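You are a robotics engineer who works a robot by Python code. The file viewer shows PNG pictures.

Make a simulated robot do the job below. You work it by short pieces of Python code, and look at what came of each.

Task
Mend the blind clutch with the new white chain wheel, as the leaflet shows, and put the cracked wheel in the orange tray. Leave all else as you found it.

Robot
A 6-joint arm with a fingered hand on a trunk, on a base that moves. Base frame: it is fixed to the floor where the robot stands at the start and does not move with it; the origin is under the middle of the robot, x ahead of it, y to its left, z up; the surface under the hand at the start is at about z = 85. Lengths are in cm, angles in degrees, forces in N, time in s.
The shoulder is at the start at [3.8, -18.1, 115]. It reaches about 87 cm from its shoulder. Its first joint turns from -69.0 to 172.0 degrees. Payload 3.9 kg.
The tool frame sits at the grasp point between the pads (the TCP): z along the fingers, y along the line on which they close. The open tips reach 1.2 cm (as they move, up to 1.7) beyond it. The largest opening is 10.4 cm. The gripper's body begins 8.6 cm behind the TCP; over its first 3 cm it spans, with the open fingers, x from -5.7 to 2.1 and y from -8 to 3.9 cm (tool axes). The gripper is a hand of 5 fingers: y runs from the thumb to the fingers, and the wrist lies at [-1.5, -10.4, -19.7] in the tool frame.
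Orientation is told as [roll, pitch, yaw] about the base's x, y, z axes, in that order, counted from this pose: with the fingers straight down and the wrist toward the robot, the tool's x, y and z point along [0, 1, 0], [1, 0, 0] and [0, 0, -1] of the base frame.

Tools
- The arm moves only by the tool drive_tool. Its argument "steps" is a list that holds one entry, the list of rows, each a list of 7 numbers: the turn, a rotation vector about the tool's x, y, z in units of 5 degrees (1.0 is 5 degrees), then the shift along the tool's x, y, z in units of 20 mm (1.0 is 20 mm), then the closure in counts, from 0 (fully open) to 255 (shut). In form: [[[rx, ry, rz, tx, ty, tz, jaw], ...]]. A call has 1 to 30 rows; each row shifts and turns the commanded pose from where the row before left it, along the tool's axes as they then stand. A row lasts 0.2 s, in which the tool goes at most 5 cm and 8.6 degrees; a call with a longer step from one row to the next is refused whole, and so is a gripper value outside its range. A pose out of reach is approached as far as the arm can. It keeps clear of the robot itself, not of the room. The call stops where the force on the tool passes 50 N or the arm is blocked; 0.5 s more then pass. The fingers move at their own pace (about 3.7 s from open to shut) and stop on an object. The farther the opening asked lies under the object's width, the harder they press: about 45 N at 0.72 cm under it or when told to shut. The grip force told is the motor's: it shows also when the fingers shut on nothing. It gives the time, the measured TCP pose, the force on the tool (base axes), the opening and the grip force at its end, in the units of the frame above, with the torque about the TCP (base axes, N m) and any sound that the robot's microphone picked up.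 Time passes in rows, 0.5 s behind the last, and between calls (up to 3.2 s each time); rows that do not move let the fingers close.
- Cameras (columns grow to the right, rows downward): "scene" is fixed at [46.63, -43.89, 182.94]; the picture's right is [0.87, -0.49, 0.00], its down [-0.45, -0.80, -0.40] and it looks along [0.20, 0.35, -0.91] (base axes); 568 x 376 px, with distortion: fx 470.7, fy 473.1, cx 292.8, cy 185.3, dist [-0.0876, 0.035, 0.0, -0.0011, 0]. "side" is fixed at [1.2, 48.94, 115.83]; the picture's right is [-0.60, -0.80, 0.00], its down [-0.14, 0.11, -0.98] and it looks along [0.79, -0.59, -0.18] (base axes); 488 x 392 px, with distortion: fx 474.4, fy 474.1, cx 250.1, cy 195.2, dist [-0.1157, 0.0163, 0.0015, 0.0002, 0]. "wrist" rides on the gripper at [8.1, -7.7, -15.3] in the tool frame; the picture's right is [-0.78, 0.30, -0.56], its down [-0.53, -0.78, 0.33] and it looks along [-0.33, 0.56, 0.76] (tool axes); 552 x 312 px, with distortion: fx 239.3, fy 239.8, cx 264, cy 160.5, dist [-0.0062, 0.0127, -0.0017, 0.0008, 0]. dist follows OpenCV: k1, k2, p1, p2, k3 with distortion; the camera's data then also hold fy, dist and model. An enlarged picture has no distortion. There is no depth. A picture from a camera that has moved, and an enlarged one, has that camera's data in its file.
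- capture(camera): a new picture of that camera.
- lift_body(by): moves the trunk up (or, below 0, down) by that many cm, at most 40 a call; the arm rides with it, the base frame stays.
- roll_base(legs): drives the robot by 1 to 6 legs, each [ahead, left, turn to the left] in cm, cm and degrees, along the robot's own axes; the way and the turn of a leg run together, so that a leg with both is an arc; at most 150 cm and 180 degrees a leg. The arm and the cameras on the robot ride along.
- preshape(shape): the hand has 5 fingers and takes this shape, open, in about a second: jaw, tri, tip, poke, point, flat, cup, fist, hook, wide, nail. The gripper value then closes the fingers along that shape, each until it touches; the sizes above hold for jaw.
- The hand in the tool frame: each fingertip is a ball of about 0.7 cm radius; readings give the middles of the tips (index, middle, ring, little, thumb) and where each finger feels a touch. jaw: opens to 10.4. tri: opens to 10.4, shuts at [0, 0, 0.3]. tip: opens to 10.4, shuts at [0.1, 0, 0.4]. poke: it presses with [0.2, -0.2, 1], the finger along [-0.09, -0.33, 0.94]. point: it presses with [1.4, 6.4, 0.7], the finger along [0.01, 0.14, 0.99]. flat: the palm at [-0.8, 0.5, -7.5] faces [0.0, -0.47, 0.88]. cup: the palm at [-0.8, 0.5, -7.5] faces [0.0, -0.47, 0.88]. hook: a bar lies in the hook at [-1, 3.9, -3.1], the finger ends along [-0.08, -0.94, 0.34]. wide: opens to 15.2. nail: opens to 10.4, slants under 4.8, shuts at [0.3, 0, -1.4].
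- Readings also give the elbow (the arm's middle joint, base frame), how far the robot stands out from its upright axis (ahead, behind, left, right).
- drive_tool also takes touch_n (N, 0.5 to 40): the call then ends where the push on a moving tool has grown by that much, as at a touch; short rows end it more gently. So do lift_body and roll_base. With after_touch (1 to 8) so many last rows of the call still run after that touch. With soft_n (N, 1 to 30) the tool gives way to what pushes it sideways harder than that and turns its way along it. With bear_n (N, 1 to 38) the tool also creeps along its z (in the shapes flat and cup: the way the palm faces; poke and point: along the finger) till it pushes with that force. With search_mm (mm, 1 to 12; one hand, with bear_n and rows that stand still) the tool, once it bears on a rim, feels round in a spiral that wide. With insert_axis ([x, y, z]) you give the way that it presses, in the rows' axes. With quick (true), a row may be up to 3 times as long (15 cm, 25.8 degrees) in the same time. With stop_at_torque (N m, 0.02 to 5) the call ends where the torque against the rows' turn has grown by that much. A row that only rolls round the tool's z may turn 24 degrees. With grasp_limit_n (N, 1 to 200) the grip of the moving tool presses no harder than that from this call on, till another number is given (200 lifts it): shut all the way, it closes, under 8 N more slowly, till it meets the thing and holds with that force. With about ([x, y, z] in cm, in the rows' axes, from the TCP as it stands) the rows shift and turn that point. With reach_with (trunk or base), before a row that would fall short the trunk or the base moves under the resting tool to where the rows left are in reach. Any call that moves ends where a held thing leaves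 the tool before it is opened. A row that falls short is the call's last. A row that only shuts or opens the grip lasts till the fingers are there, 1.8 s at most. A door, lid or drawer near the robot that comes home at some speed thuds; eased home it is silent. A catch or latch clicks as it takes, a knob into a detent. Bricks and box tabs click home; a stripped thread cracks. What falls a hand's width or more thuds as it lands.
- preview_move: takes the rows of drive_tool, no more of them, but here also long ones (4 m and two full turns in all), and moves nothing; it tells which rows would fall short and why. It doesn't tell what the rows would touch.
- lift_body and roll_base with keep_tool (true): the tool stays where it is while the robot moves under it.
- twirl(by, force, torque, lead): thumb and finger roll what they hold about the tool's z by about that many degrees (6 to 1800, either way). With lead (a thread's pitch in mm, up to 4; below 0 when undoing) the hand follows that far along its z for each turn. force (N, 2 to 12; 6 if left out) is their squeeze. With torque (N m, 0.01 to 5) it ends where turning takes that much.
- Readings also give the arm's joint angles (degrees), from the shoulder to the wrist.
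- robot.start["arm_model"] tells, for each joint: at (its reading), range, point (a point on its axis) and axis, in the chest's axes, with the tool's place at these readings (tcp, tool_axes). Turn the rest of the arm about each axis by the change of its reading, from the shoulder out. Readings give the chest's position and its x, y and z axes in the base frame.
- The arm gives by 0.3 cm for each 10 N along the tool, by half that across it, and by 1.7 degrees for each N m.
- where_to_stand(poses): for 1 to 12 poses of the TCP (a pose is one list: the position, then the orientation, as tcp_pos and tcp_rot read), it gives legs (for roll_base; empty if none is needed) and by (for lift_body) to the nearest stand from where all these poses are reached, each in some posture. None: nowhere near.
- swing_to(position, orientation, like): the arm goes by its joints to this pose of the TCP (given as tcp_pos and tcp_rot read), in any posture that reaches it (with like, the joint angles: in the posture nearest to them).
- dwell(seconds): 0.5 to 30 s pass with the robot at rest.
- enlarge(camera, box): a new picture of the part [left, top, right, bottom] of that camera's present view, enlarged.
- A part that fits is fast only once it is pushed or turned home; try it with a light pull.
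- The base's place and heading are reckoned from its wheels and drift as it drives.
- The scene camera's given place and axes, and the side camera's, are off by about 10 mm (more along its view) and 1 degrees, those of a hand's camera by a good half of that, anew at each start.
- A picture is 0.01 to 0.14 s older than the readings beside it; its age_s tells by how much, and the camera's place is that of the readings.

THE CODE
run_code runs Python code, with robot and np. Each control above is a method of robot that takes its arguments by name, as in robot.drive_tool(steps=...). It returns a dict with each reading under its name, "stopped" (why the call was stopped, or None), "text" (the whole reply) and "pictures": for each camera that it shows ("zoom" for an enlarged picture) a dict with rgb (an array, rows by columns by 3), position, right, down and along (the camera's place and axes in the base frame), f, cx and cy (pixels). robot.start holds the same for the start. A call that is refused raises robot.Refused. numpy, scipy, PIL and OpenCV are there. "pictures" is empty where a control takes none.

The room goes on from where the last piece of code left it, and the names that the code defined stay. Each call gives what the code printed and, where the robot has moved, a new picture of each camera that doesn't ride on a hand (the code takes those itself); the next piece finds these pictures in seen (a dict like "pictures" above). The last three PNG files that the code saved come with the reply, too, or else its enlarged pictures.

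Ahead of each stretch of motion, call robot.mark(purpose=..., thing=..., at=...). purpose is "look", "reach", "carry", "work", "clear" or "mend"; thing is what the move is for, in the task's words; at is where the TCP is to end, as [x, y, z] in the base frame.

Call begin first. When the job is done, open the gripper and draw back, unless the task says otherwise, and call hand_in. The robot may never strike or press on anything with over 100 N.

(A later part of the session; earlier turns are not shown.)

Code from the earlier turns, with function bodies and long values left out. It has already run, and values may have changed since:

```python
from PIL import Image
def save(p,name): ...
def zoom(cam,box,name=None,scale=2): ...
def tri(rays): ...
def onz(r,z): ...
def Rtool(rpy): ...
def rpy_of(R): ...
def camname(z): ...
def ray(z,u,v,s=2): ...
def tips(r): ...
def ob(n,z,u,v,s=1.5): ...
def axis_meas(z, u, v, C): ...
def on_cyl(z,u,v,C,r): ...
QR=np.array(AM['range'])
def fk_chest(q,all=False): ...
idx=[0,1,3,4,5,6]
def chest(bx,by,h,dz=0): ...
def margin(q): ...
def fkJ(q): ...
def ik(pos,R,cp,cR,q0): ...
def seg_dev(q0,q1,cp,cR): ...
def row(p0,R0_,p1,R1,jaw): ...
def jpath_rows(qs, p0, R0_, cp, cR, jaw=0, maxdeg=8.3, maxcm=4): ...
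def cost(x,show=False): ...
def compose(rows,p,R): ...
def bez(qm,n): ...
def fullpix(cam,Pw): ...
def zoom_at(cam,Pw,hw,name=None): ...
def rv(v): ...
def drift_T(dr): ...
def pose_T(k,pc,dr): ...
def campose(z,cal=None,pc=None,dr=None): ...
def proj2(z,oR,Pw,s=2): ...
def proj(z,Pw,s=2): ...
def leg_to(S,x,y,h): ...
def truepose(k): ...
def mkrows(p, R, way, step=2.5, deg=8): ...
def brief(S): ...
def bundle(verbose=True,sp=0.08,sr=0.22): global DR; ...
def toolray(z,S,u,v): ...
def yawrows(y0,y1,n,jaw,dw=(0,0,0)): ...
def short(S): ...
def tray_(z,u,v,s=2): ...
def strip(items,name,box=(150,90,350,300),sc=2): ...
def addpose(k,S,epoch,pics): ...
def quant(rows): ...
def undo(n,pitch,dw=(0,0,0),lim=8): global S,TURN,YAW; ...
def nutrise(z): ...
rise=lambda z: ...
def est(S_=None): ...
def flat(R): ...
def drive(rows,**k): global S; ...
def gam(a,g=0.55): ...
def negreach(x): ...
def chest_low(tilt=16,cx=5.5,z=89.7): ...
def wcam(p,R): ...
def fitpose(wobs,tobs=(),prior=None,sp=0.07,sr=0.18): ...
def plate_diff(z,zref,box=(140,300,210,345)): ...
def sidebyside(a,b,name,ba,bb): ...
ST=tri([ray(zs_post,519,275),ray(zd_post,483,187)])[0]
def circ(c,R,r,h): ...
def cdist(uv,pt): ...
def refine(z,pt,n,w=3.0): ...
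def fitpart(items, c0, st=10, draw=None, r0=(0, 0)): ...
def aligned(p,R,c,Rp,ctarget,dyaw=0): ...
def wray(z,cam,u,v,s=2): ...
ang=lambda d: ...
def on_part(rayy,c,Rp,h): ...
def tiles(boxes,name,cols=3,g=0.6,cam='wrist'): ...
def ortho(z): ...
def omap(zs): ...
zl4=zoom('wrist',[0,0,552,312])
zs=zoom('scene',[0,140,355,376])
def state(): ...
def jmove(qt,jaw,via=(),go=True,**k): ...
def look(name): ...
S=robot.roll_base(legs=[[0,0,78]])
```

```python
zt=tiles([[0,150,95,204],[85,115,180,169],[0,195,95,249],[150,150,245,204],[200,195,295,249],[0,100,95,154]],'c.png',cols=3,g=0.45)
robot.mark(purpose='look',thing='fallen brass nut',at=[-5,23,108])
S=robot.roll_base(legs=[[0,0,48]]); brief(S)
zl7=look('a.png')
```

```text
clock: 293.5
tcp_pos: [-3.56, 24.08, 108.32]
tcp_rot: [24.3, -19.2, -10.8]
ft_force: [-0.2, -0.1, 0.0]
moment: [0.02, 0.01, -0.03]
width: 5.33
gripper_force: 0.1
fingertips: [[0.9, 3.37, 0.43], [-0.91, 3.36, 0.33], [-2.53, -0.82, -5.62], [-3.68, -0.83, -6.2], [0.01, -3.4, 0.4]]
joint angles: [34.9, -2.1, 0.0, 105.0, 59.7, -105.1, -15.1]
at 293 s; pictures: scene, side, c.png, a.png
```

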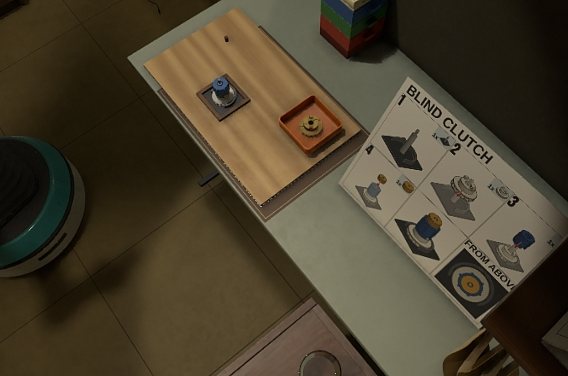

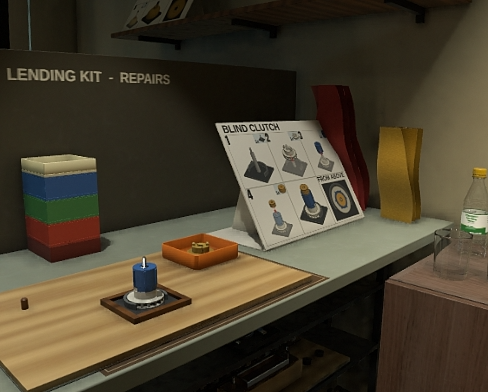

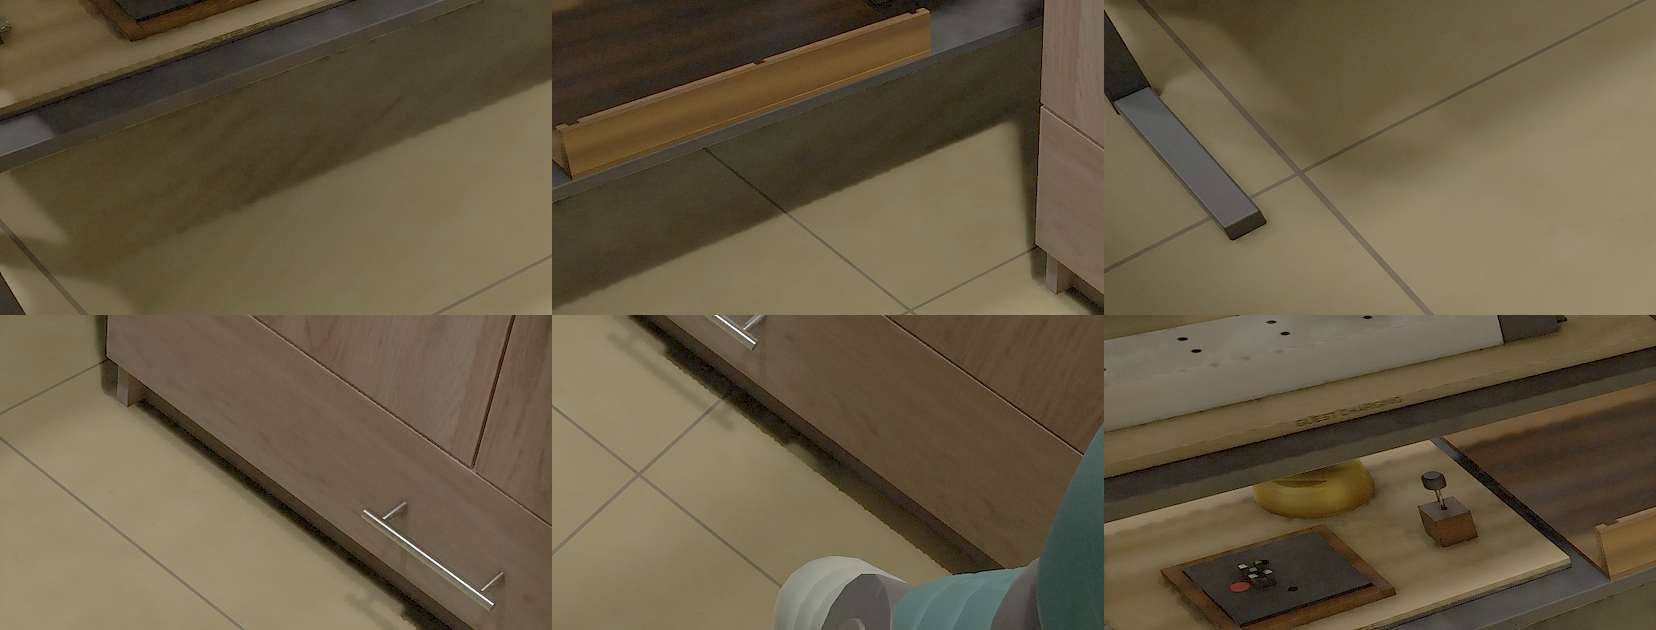

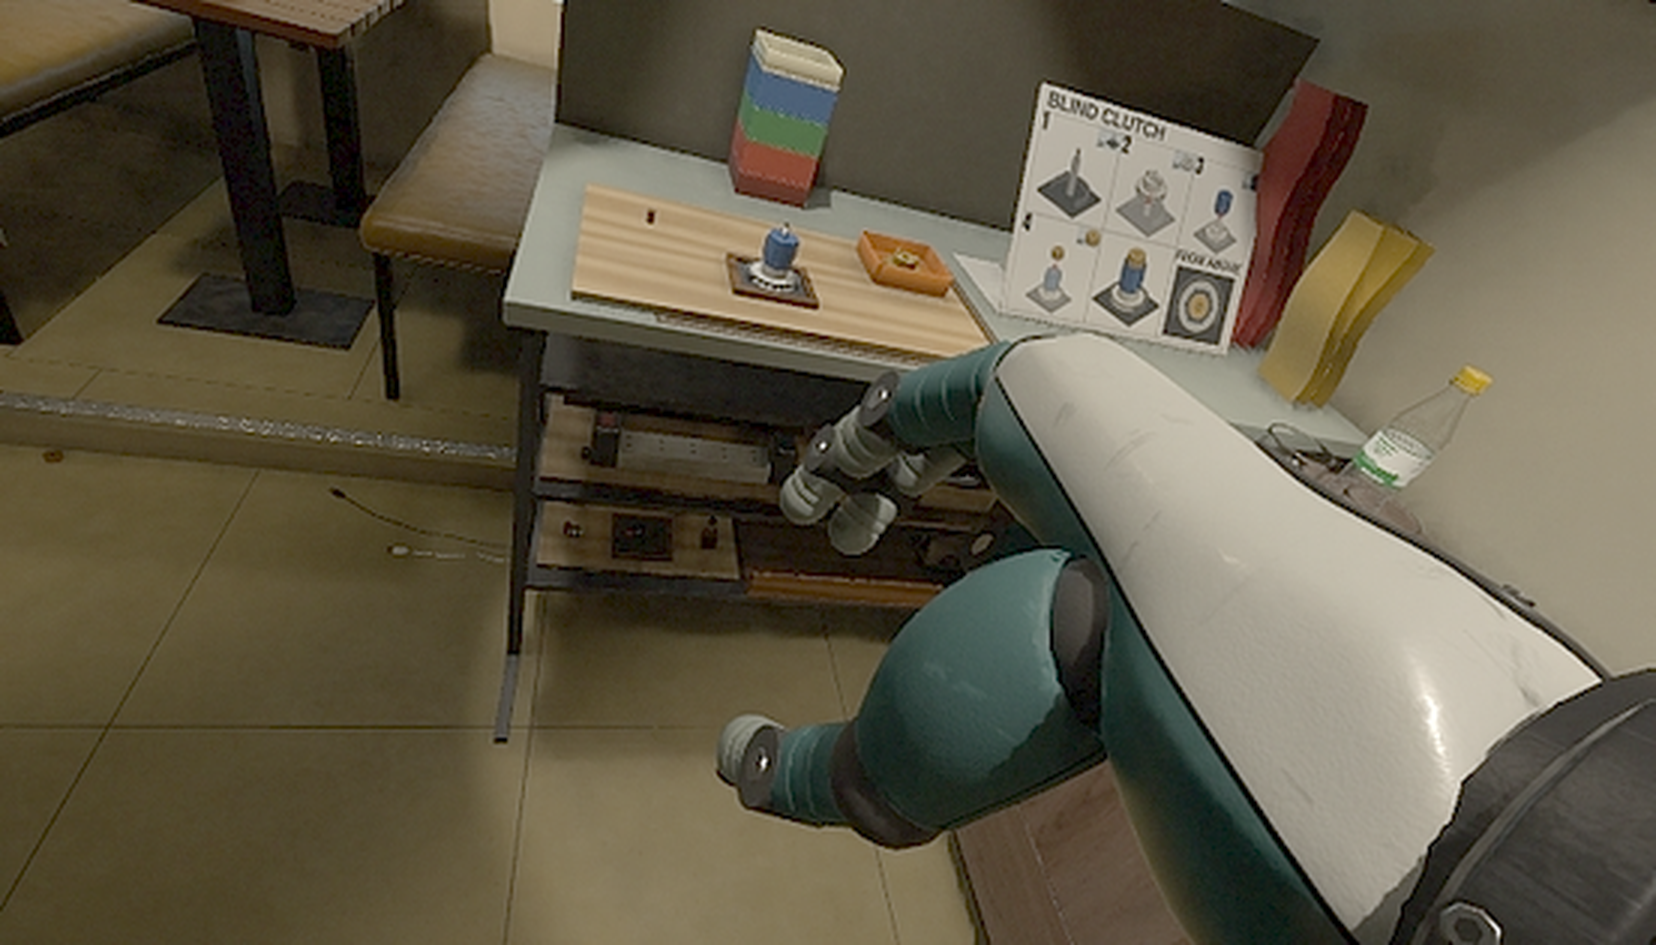

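```python
zn=zoom('wrist',[0,125,95,179]); Image.fromarray(gam(zn['rgb'],0.5)).resize((1104,630),Image.LANCZOS).save('a.png')
for n,u,v in [('nut',53,457),('step1',0,443),('step2',505,490),('foot',501,742),('plug',335,492),('plug2',395,550),('grid',108,727),('grid2',527,729)]: print(n,onz(ray(zl7,u,v,3),0))
print(proj(zl7,ST,3))
```

```text
nut [ 91.621 147.612   0.   ]
step1 [ 92.209 157.273  -0.   ]
step2 [111.166  68.187  -0.   ]
foot [50.881 48.072  0.   ]
plug [98.888 99.274  0.   ]
plug2 [86.954 81.692  0.   ]
grid [ 42.086 102.843   0.   ]
grid2 [54.079 44.736  0.   ]
[807.137 239.143]
at 293 s; pictures: a.png
```

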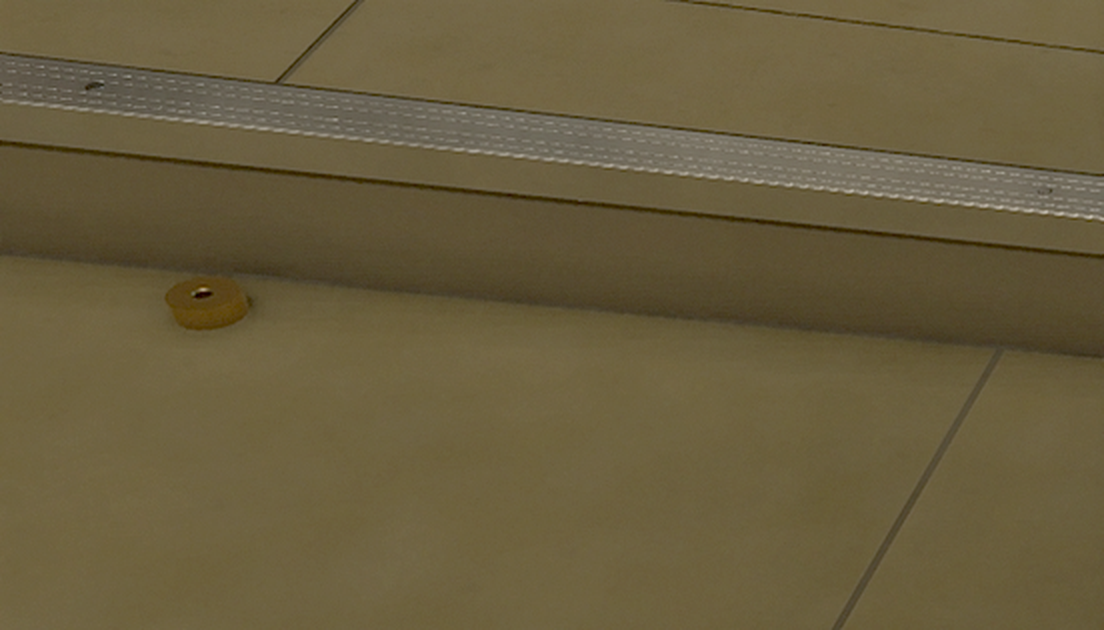

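```python
print(S['robot x, y, heading'])
robot.mark(purpose='mend',thing='fallen brass nut',at=[91,147,1.5])
def leg_to(S,x,y,h):
    x0,y0,h0=S['robot x, y, heading']; dh=(h-h0+180)%360-180; a=np.radians(h0+dh/2); d=np.array([x-x0,y-y0])/np.sinc(dh/360)
    return [float(d[0]*np.cos(a)+d[1]*np.sin(a)),float(-d[0]*np.sin(a)+d[1]*np.cos(a)),float(dh)]
S=robot.roll_base(legs=[leg_to(S,20,98,0)]); print(S['text'])
zl8=look('a.png')
if not S['stopped']:
    S=robot.lift_body(by=-39.8); print(S['text'])
    zl9=look('b.png')
```

```text
[-21.24, 70.43, -66.6]
clock: 297.3
tcp_pos: [68.74, 96.62, 108.27]
tcp_rot: [24.5, -19.2, 57.0]
ft_force: [0.3, -0.7, 0.7]
moment: [0.0, -0.05, -0.02]
width: 5.33
gripper_force: 0.1
shape: tri
fingertips: [[0.9, 3.37, 0.43], [-0.91, 3.36, 0.33], [-2.53, -0.82, -5.62], [-3.68, -0.83, -6.2], [0.01, -3.4, 0.4]]
joint angles: [34.9, -2.2, 0.0, 104.9, 59.6, -105.1, -15.2]
elbow: [41.66, 81.14, 103.94]
trunk travel left (down, up): [-39.8, 5.9]
robot x, y, heading: [19.05, 97.43, 1.2]
stands out: [57.5, 30.8, 29.4, 28.8]
chest position: [16.49, 97.32, 129.58]
chest axes: [[0.9997, 0.0204, -0.0118], [-0.0204, 0.9998, 0.0012], [0.0118, -0.001, 0.9999]]
cut short: leg 1
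clock: 302.8
tcp_pos: [68.62, 96.71, 68.57]
tcp_rot: [24.4, -19.5, 56.8]
ft_force: [-0.6, -0.4, -0.3]
moment: [0.0, -0.02, 0.01]
width: 5.33
gripper_force: 0.0
shape: tri
fingertips: [[0.9, 3.37, 0.43], [-0.91, 3.36, 0.33], [-2.53, -0.82, -5.62], [-3.68, -0.83, -6.2], [0.01, -3.4, 0.4]]
joint angles: [56.1, -1.4, 0.0, 137.5, 68.2, -115.1, 7.3]
elbow: [50.3, 81.14, 55.57]
trunk travel left (down, up): [0.0, 45.7]
robot x, y, heading: [19.05, 97.43, 1.2]
stands out: [57.4, 30.8, 29.4, 28.8]
chest position: [30.02, 97.59, 86.0]
chest axes: [[0.8568, 0.0182, -0.5154], [-0.0203, 0.9998, 0.0017], [0.5153, 0.009, 0.857]]
at 303 s; pictures: scene, side, a.png, b.png
```

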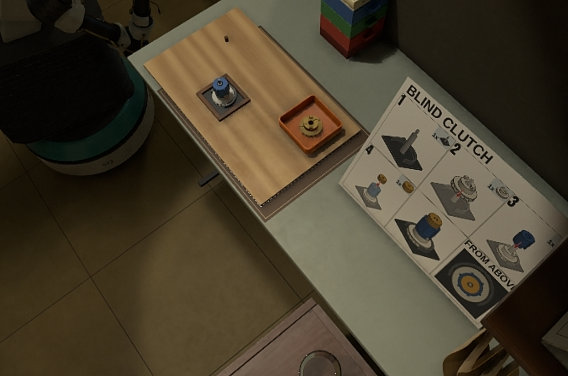

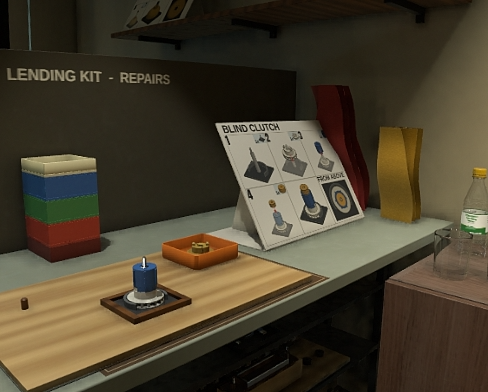

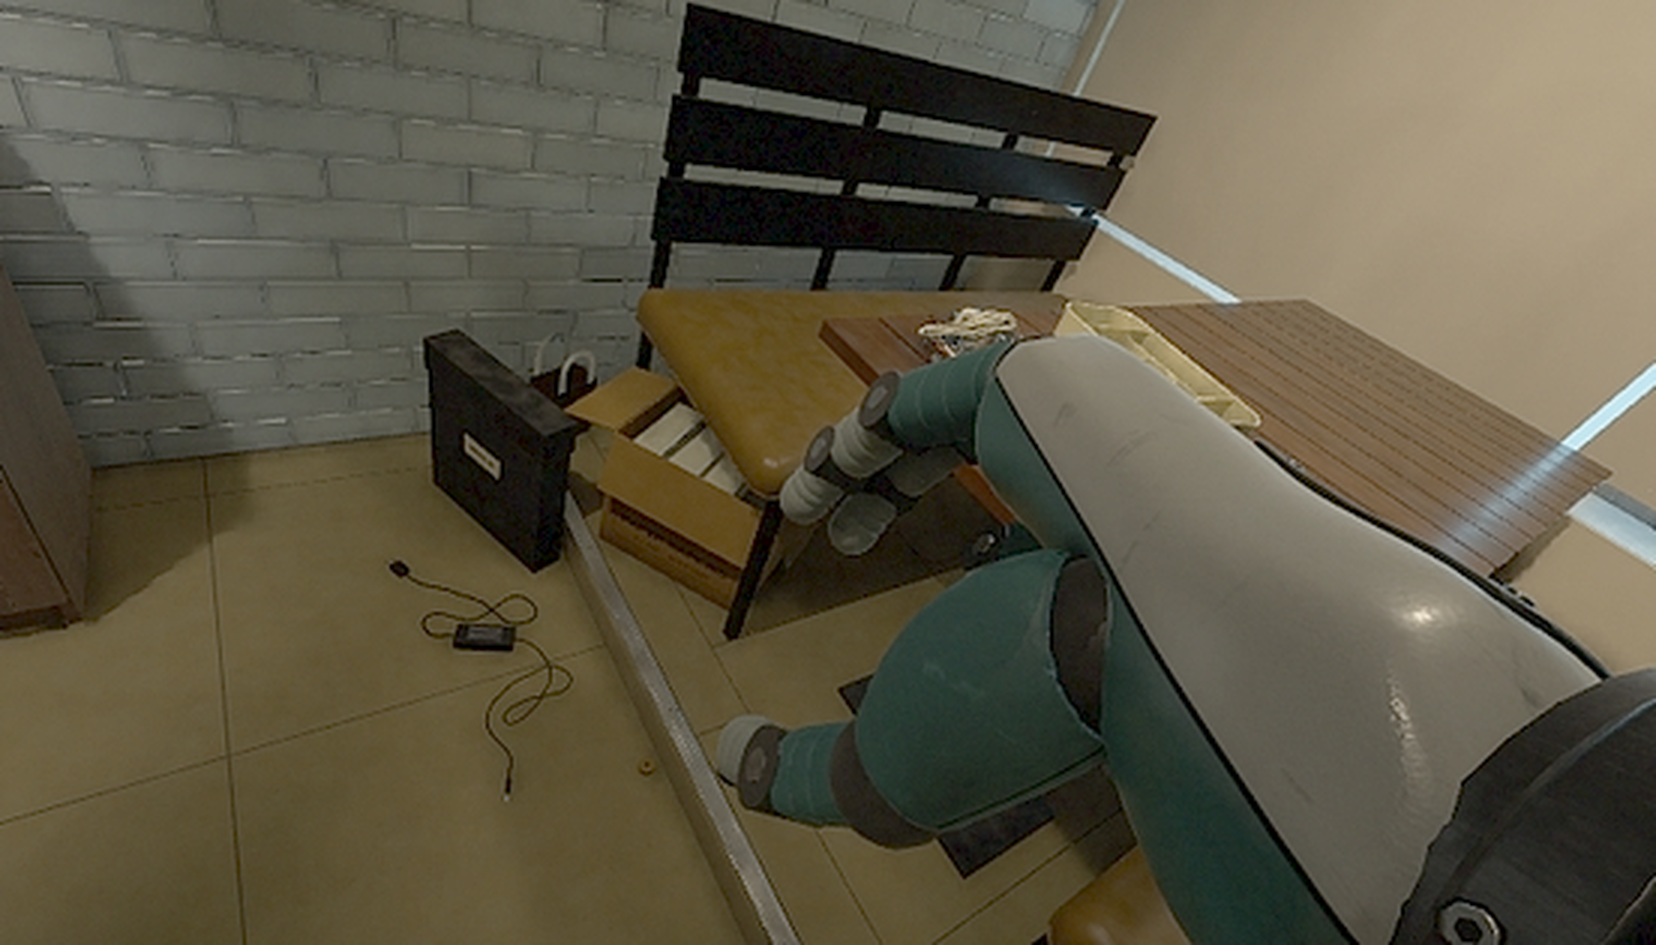

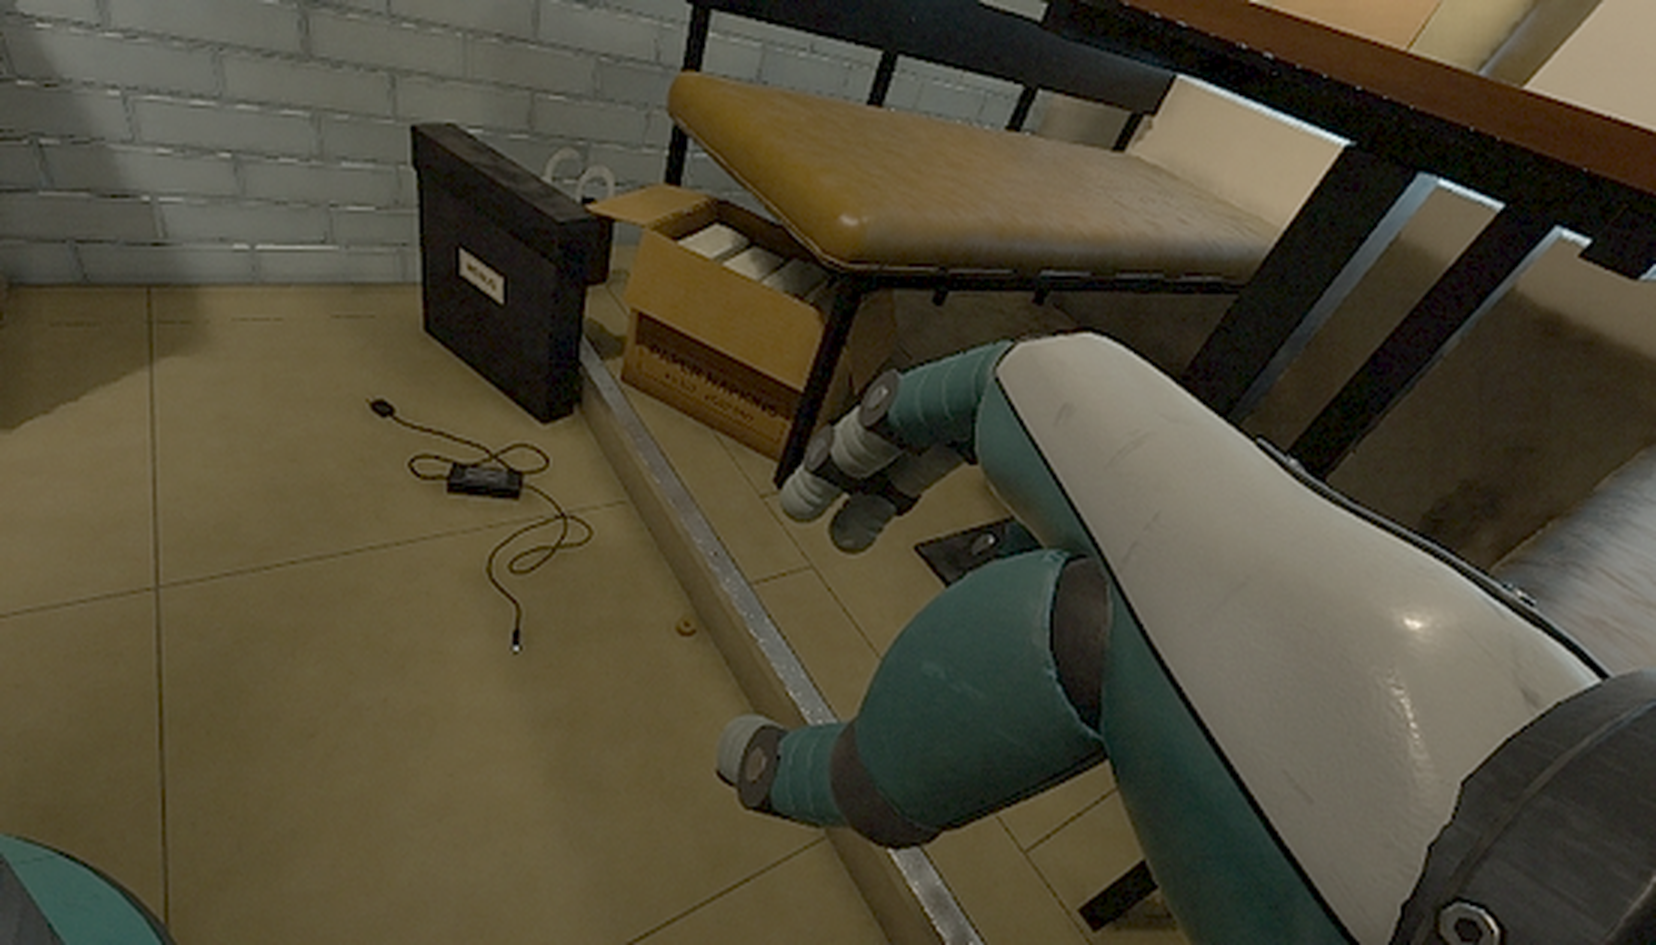

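```python
zl10=look('l10.png')
print(zl10['position'],zl10['along'],zl10['f'],zl10['cx'],zl10['cy'],zl10['rgb'].shape)
for uv in [(686,626),(628,500),(830,838),(516,648)]:
    print(uv,onz(ray(zl10,*uv,3),0.6 if uv[0]==686 else 0))
print(QR)
zz=zoom('wrist',[180,165,290,227],'z.png')
```

```text
[60.67 86.52 82.2 ] [ 0.431  0.675 -0.599] 241.7 265.4 161.2 (315, 552, 3)
(686, 626) [ 90.657 146.905   0.6  ]
(628, 500) [ 87.249 173.777   0.   ]
(830, 838) [100.769 114.675   0.   ]
(516, 648) [ 68.176 146.681  -0.   ]
[[ -66.  170.]
 [ -23.  147.]
 [   0.    0.]
 [   2.  144.]
 [-164.  164.]
 [-115.  115.]
 [-172.  172.]]
at 303 s; pictures: l10.png, z.png
```

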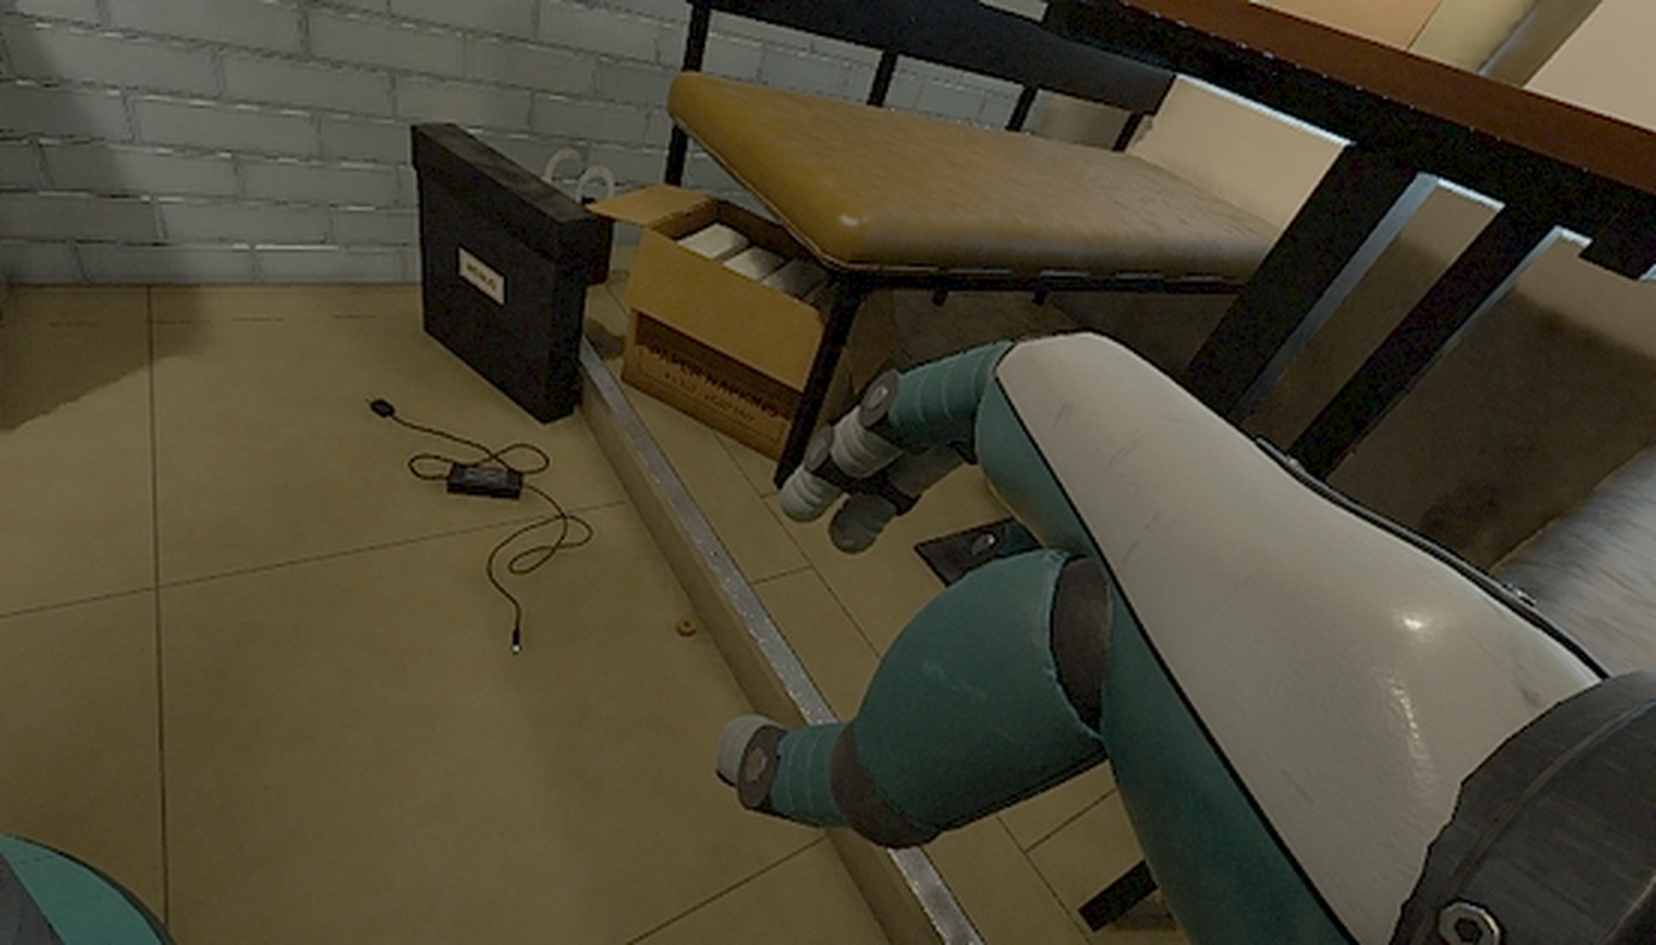

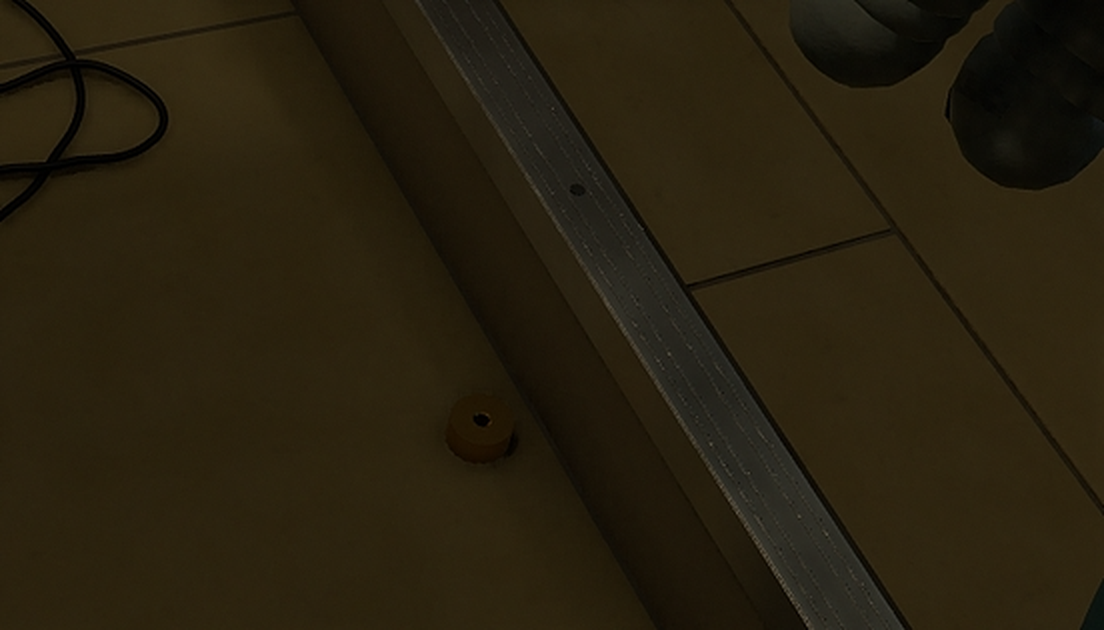

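```python
a=onz(ray(zz,298,14),0); b=onz(ray(zz,657,628),0); n=onz(ray(zz,481,419),1.33)
print(a,b,n)
u=(a-b)/np.linalg.norm(a-b); nrm=np.array([-u[1],u[0],0]); print('dir',np.degrees(np.arctan2(u[1],u[0])),'dist',(n-b)@nrm)
for uv in [(385,0),(765,628),(417,0),(808,628)]:
    o,d=ray(zz,*uv); t=((b-o)@nrm)/(d@nrm); print(uv,o+t*d)
# diameter check
print(np.linalg.norm(onz(ray(zz,449,414),1.33)-onz(ray(zz,514,424),1.33)))
for yaw in (0,45,90,135,180,-90):
    r=robot.where_to_stand(poses=[[*map(float,n[:2]),1.0,0,0,yaw]]); print(yaw,r['text'])
print(robot.start['arm_model'])
```

```text
[ 87.866 173.448   0.   ] [ 95.932 136.372  -0.   ] [ 90.687 146.727   1.33 ]
dir 102.27342184654586 dist 2.9233144661342254
(385, 0) [ 89.476 166.047   7.768]
(765, 628) [ 97.028 131.33    7.253]
(417, 0) [ 90.029 163.505  10.108]
(808, 628) [ 97.421 129.525   9.849]
2.791156747553157
0 legs: None
by: None
45 legs: None
by: None
90 legs: None
by: None
135 legs: None
by: None
180 legs: None
by: None
-90 legs: None
by: None
{'at': [85.82, -22.62, 0.0, 71.58, 161.78, 115.46, -172.25], 'range': [[-66.0, 170.0], [-23.0, 147.0], [0.0, 0.0], [2.0, 144.0], [-164.0, 164.0], [-115.0, 115.0], [-172.0, 172.0]], 'point': [[3.7, -11.08, 0.09], [3.7, -18.05, 0.1], [12.85, -14.23, -0.55], [34.39, -5.33, 0.92], [40.4, -3.05, 8.77], [47.17, 5.58, 27.27], [50.94, 5.58, 23.26]], 'axis': [[-0.0001, -1.0, 0.0007], [-0.0705, -0.0007, -0.9975], [0.0, 0.0, 0.0], [0.3835, -0.9231, -0.0265], [0.3578, 0.1221, 0.9258], [-0.0981, 0.9908, -0.0928], [0.6846, -0.0005, -0.729]], 'slides': [False, False, False, False, False, False, False], 'tcp': [59.68, 7.07, 8.79], 'tool_axes': [[0.0002, 1.0, -0.0005], [0.9941, -0.0001, 0.108], [0.108, -0.0005, -0.9941]]}
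at 303 s; pictures: scene, side
```

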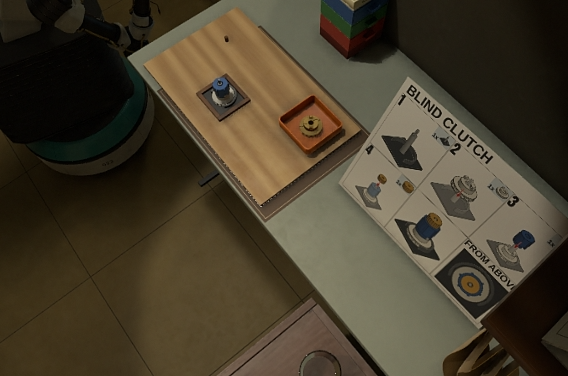

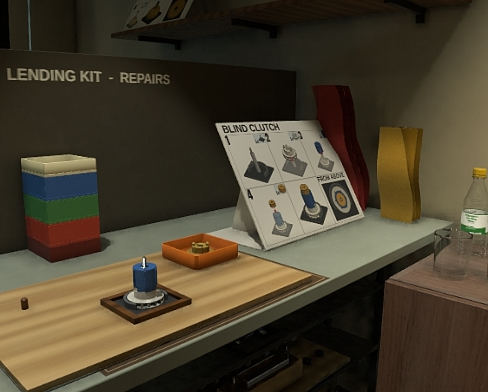

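```python
from scipy.optimize import minimize
p,R,cp,cR,q0=state()
bx,by,bh=S['robot x, y, heading']; Rb=rv([0,0,bh]); B=np.array([bx,by,0])
cpb=Rb.T@(cp-B); cRb=Rb.T@cR
print(cpb,cRb)
def fkb(q):
    p,Rt,J,pts=fkJ(q); U,_,Vt=np.linalg.svd(cRb@Rt); return cpb+cRb@p,U@Vt,cpb+pts@cRb.T
def full(x):
    q=np.zeros(7); q[idx]=x; return q
bnds=[tuple(QR[i]) for i in idx]
rng=np.random.default_rng(0)
print('shoulder',fkb(q0)[2][1])
res=[]
for k in range(30):
    x0=np.array([rng.uniform(*b) for b in bnds])
    s=minimize(lambda x:fkb(full(x))[0][2],x0,bounds=bnds,method='SLSQP')
    pp,RR,pts=fkb(full(s.x)); res.append((pp[2],s.x,pp,RR))
res.sort(key=lambda t:t[0])
for r in res[:12]: print(np.round(r[1],0),r[2].round(1),'z axis',r[3][:,2].round(2),'y',r[3][:,1].round(2),'r',np.hypot(*r[2][:2]).round(1))
```

```text
[10.971 -0.07  86.   ] [[ 0.857  0.001  0.515]
 [ 0.     1.    -0.002]
 [-0.515  0.002  0.857]]
shoulder [ 14.183 -18.119  84.146]
[  26.    0.   19.   90.    0. -113.] [ 14.2 -18.1  -3. ] z axis [-0.35 -0.23 -0.91] y [ 0.86  0.31 -0.41] r 23.0
[  26.    0.   19.   90.    0. -113.] [ 14.2 -18.1  -3. ] z axis [-0.35 -0.23 -0.91] y [ 0.86  0.31 -0.41] r 23.0
[  26.    0.   19.   90.    0. -113.] [ 14.2 -18.1  -3. ] z axis [-0.35 -0.23 -0.91] y [ 0.86  0.31 -0.41] r 23.0
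[  26.    0.   19.   90.    0. -113.] [ 14.2 -18.1  -3. ] z axis [-0.35 -0.23 -0.91] y [ 0.86  0.31 -0.41] r 23.0
[  26.    0.   19.   90.    0. -113.] [ 14.2 -18.1  -3. ] z axis [-0.35 -0.23 -0.91] y [ 0.86  0.31 -0.41] r 23.0
[  26.    0.   19.   90.    0. -113.] [ 14.2 -18.1  -3. ] z axis [-0.35 -0.23 -0.91] y [ 0.86  0.31 -0.41] r 23.0
[  26.    0.   19.   90.    0. -113.] [ 14.2 -18.1  -3. ] z axis [-0.35 -0.23 -0.91] y [ 0.86  0.31 -0.41] r 23.0
[  26.    0.   19.   90.    0. -113.] [ 14.2 -18.1  -3. ] z axis [-0.35 -0.23 -0.91] y [ 0.86  0.31 -0.41] r 23.0
[  26.   -0.   19.   87.   -1. -117.] [ 14.2 -18.1  -3. ] z axis [-0.31 -0.28 -0.91] y [ 0.81  0.42 -0.41] r 23.0
[ 26.   0.  16.  90. -10. 172.] [ 14.2 -18.1  -2.7] z axis [ 0.25 -0.46 -0.85] y [-0.02  0.88 -0.48] r 23.0
[ 26.   0.  16.  90. -10. 172.] [ 14.2 -18.1  -2.7] z axis [ 0.25 -0.46 -0.85] y [-0.02  0.88 -0.48] r 23.0
[ 26.   0.  16.  90. -10. 172.] [ 14.2 -18.1  -2.7] z axis [ 0.25 -0.46 -0.85] y [-0.02  0.88 -0.47] r 23.0
at 303 s; pictures: none, as the robot has not moved
```

```python
def iks(pb,Rb_,n=25):
    out=[]
    for k in range(n):
        x0=np.array([rng.uniform(0,70),rng.uniform(-10,40),rng.uniform(20,70),rng.uniform(-160,160),rng.uniform(-60,60),rng.uniform(-170,170)])
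        q,e=ik(pb,Rb_,cpb,cRb,full(x0))
        q=(q+180)%360-180
        if e<0.05 and margin(q).min()>0 and not any(np.abs(q-o).max()<2 for o in out): out.append(q)
    return out
def prev_q(qt,nrow=24):
    p,R,cp,cR,q0=state(); rows=[];pp,Rp=p,R; off=p-(cp+cR@fkJ(q0)[0])
    for s in np.linspace(0,1,nrow+1)[1:]:
        a,Rt,_,_=fkJ(q0+(qt-q0)*s); U,_,Vt=np.linalg.svd(cR@Rt); a=cp+cR@a+off*(1-s); Rt=U@Vt
        rows.append([float(x) for x in row(pp,Rp,a,Rt,125)]); pp,Rp=a,Rt
    return robot.preview_move(steps=[rows])['text']
for pb,rpy in [([34,-28,1.3],[0,0,0]),([28,-35.5,1.3],[0,0,-52]),([13,-35,1.3],[0,0,-142]),([30,-22,1.3],[0,0,38])]:
    sols=iks(pb,Rtool(rpy)); print(pb,rpy)
    for q in sols:
        print('  ',q.round(0),fkb(q)[2][[2,4]].round(1).tolist()); print('     ',prev_q(q))
```

```text
[34, -28, 1.3] [0, 0, 0]
[28, -35.5, 1.3] [0, 0, -52]
   [ 24.  11.   0.  37. 110.  20. -60.] [[13.1, -24.6, 51.6], [20.4, -28.2, 21.0]]
      would fall short: row 15, 16, 17, 18, 19, 20, 21, 22, 23, 24 (row 15: the arm would meet the robot's body; short by 1.9 cm and 3.0 degrees; another posture of the arm reaches the last pose; with reach_with the robot looks for a place from which the rows are in reach)
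fingertips at the last pose, as now bent (base frame): [[50.7, 60.0, 1.0], [49.3, 58.9, 1.0], [45.4, 61.1, 7.0], [44.6, 60.4, 7.6], [45.7, 64.7, 1.0]]
   [ 39.   7.   0.   6.  66.  24. -16.] [[21.6, -22.0, 52.0], [20.4, -28.2, 21.0]]
      every row is in reach
fingertips at the last pose, as now bent (base frame): [[50.7, 60.0, 1.0], [49.3, 58.8, 1.0], [45.4, 61.1, 7.0], [44.6, 60.4, 7.6], [45.7, 64.7, 0.9]]
[13, -35, 1.3] [0, 0, -142]
[30, -22, 1.3] [0, 0, 38]
   [  29.   11.    0.   30.   99.  -32. -126.] [[16.4, -24.6, 51.6], [22.7, -29.6, 21.0]]
      every row is in reach
fingertips at the last pose, as now bent (base frame): [[51.6, 78.4, 0.8], [52.7, 77.1, 0.8], [50.5, 73.2, 6.9], [51.2, 72.3, 7.5], [46.9, 73.4, 0.9]]
   [  37.   12.    0.   15.  109.  -35. -139.] [[20.3, -25.0, 52.2], [22.7, -29.6, 21.0]]
      every row is in reach
fingertips at the last pose, as now bent (base frame): [[51.6, 78.5, 0.9], [52.7, 77.1, 0.9], [50.5, 73.2, 6.9], [51.2, 72.4, 7.5], [46.9, 73.5, 0.9]]
at 303 s; pictures: scene, side
```

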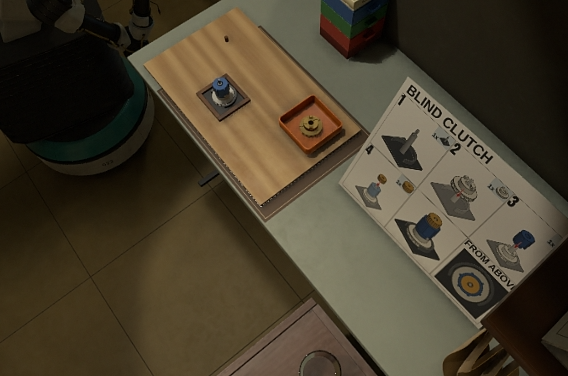

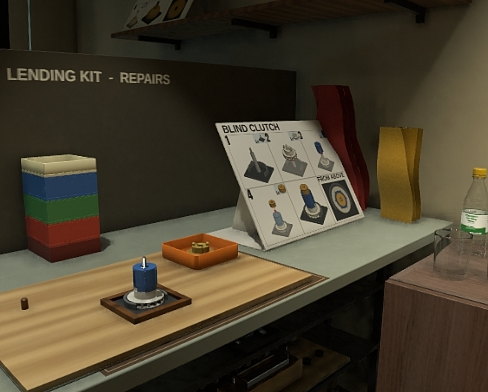

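```python
for nm in ['zl6','zl7','zl8']:
    z=globals().get(nm)
    if z is None: print(nm,'none'); continue
    print(nm,z['position'],z['along'])
    Image.fromarray(gam(z['rgb'],0.55)).resize((1656,945),Image.LANCZOS).save(nm+'.png')
NUT=n.copy(); US=u.copy(); UT=nrm.copy(); RB=b.copy()
def st(Pw): 
    Pw=np.array([Pw[0],Pw[1],0]); return np.array([(Pw-NUT*[1,1,0])@US,(Pw-RB)@UT])
def unst(s,t,z=0):
    return NUT*[1,1,0]+US*s+UT*(t-st(NUT)[1])+[0,0,z]
print(st([19.05,97.43]),st([68.2,146.7]))
```

```text
zl6 [-49.77  37.88 122.07] [ 0.419 -0.681 -0.601]
zl7 [-16.11  27.58 121.99] [ 0.786 -0.141 -0.602]
zl8 [ 60.73  86.39 121.99] [ 0.427  0.676 -0.601]
[-32.942  83.402] [ 4.753 24.902]
at 303 s; pictures: zl6.png, zl7.png, zl8.png
```

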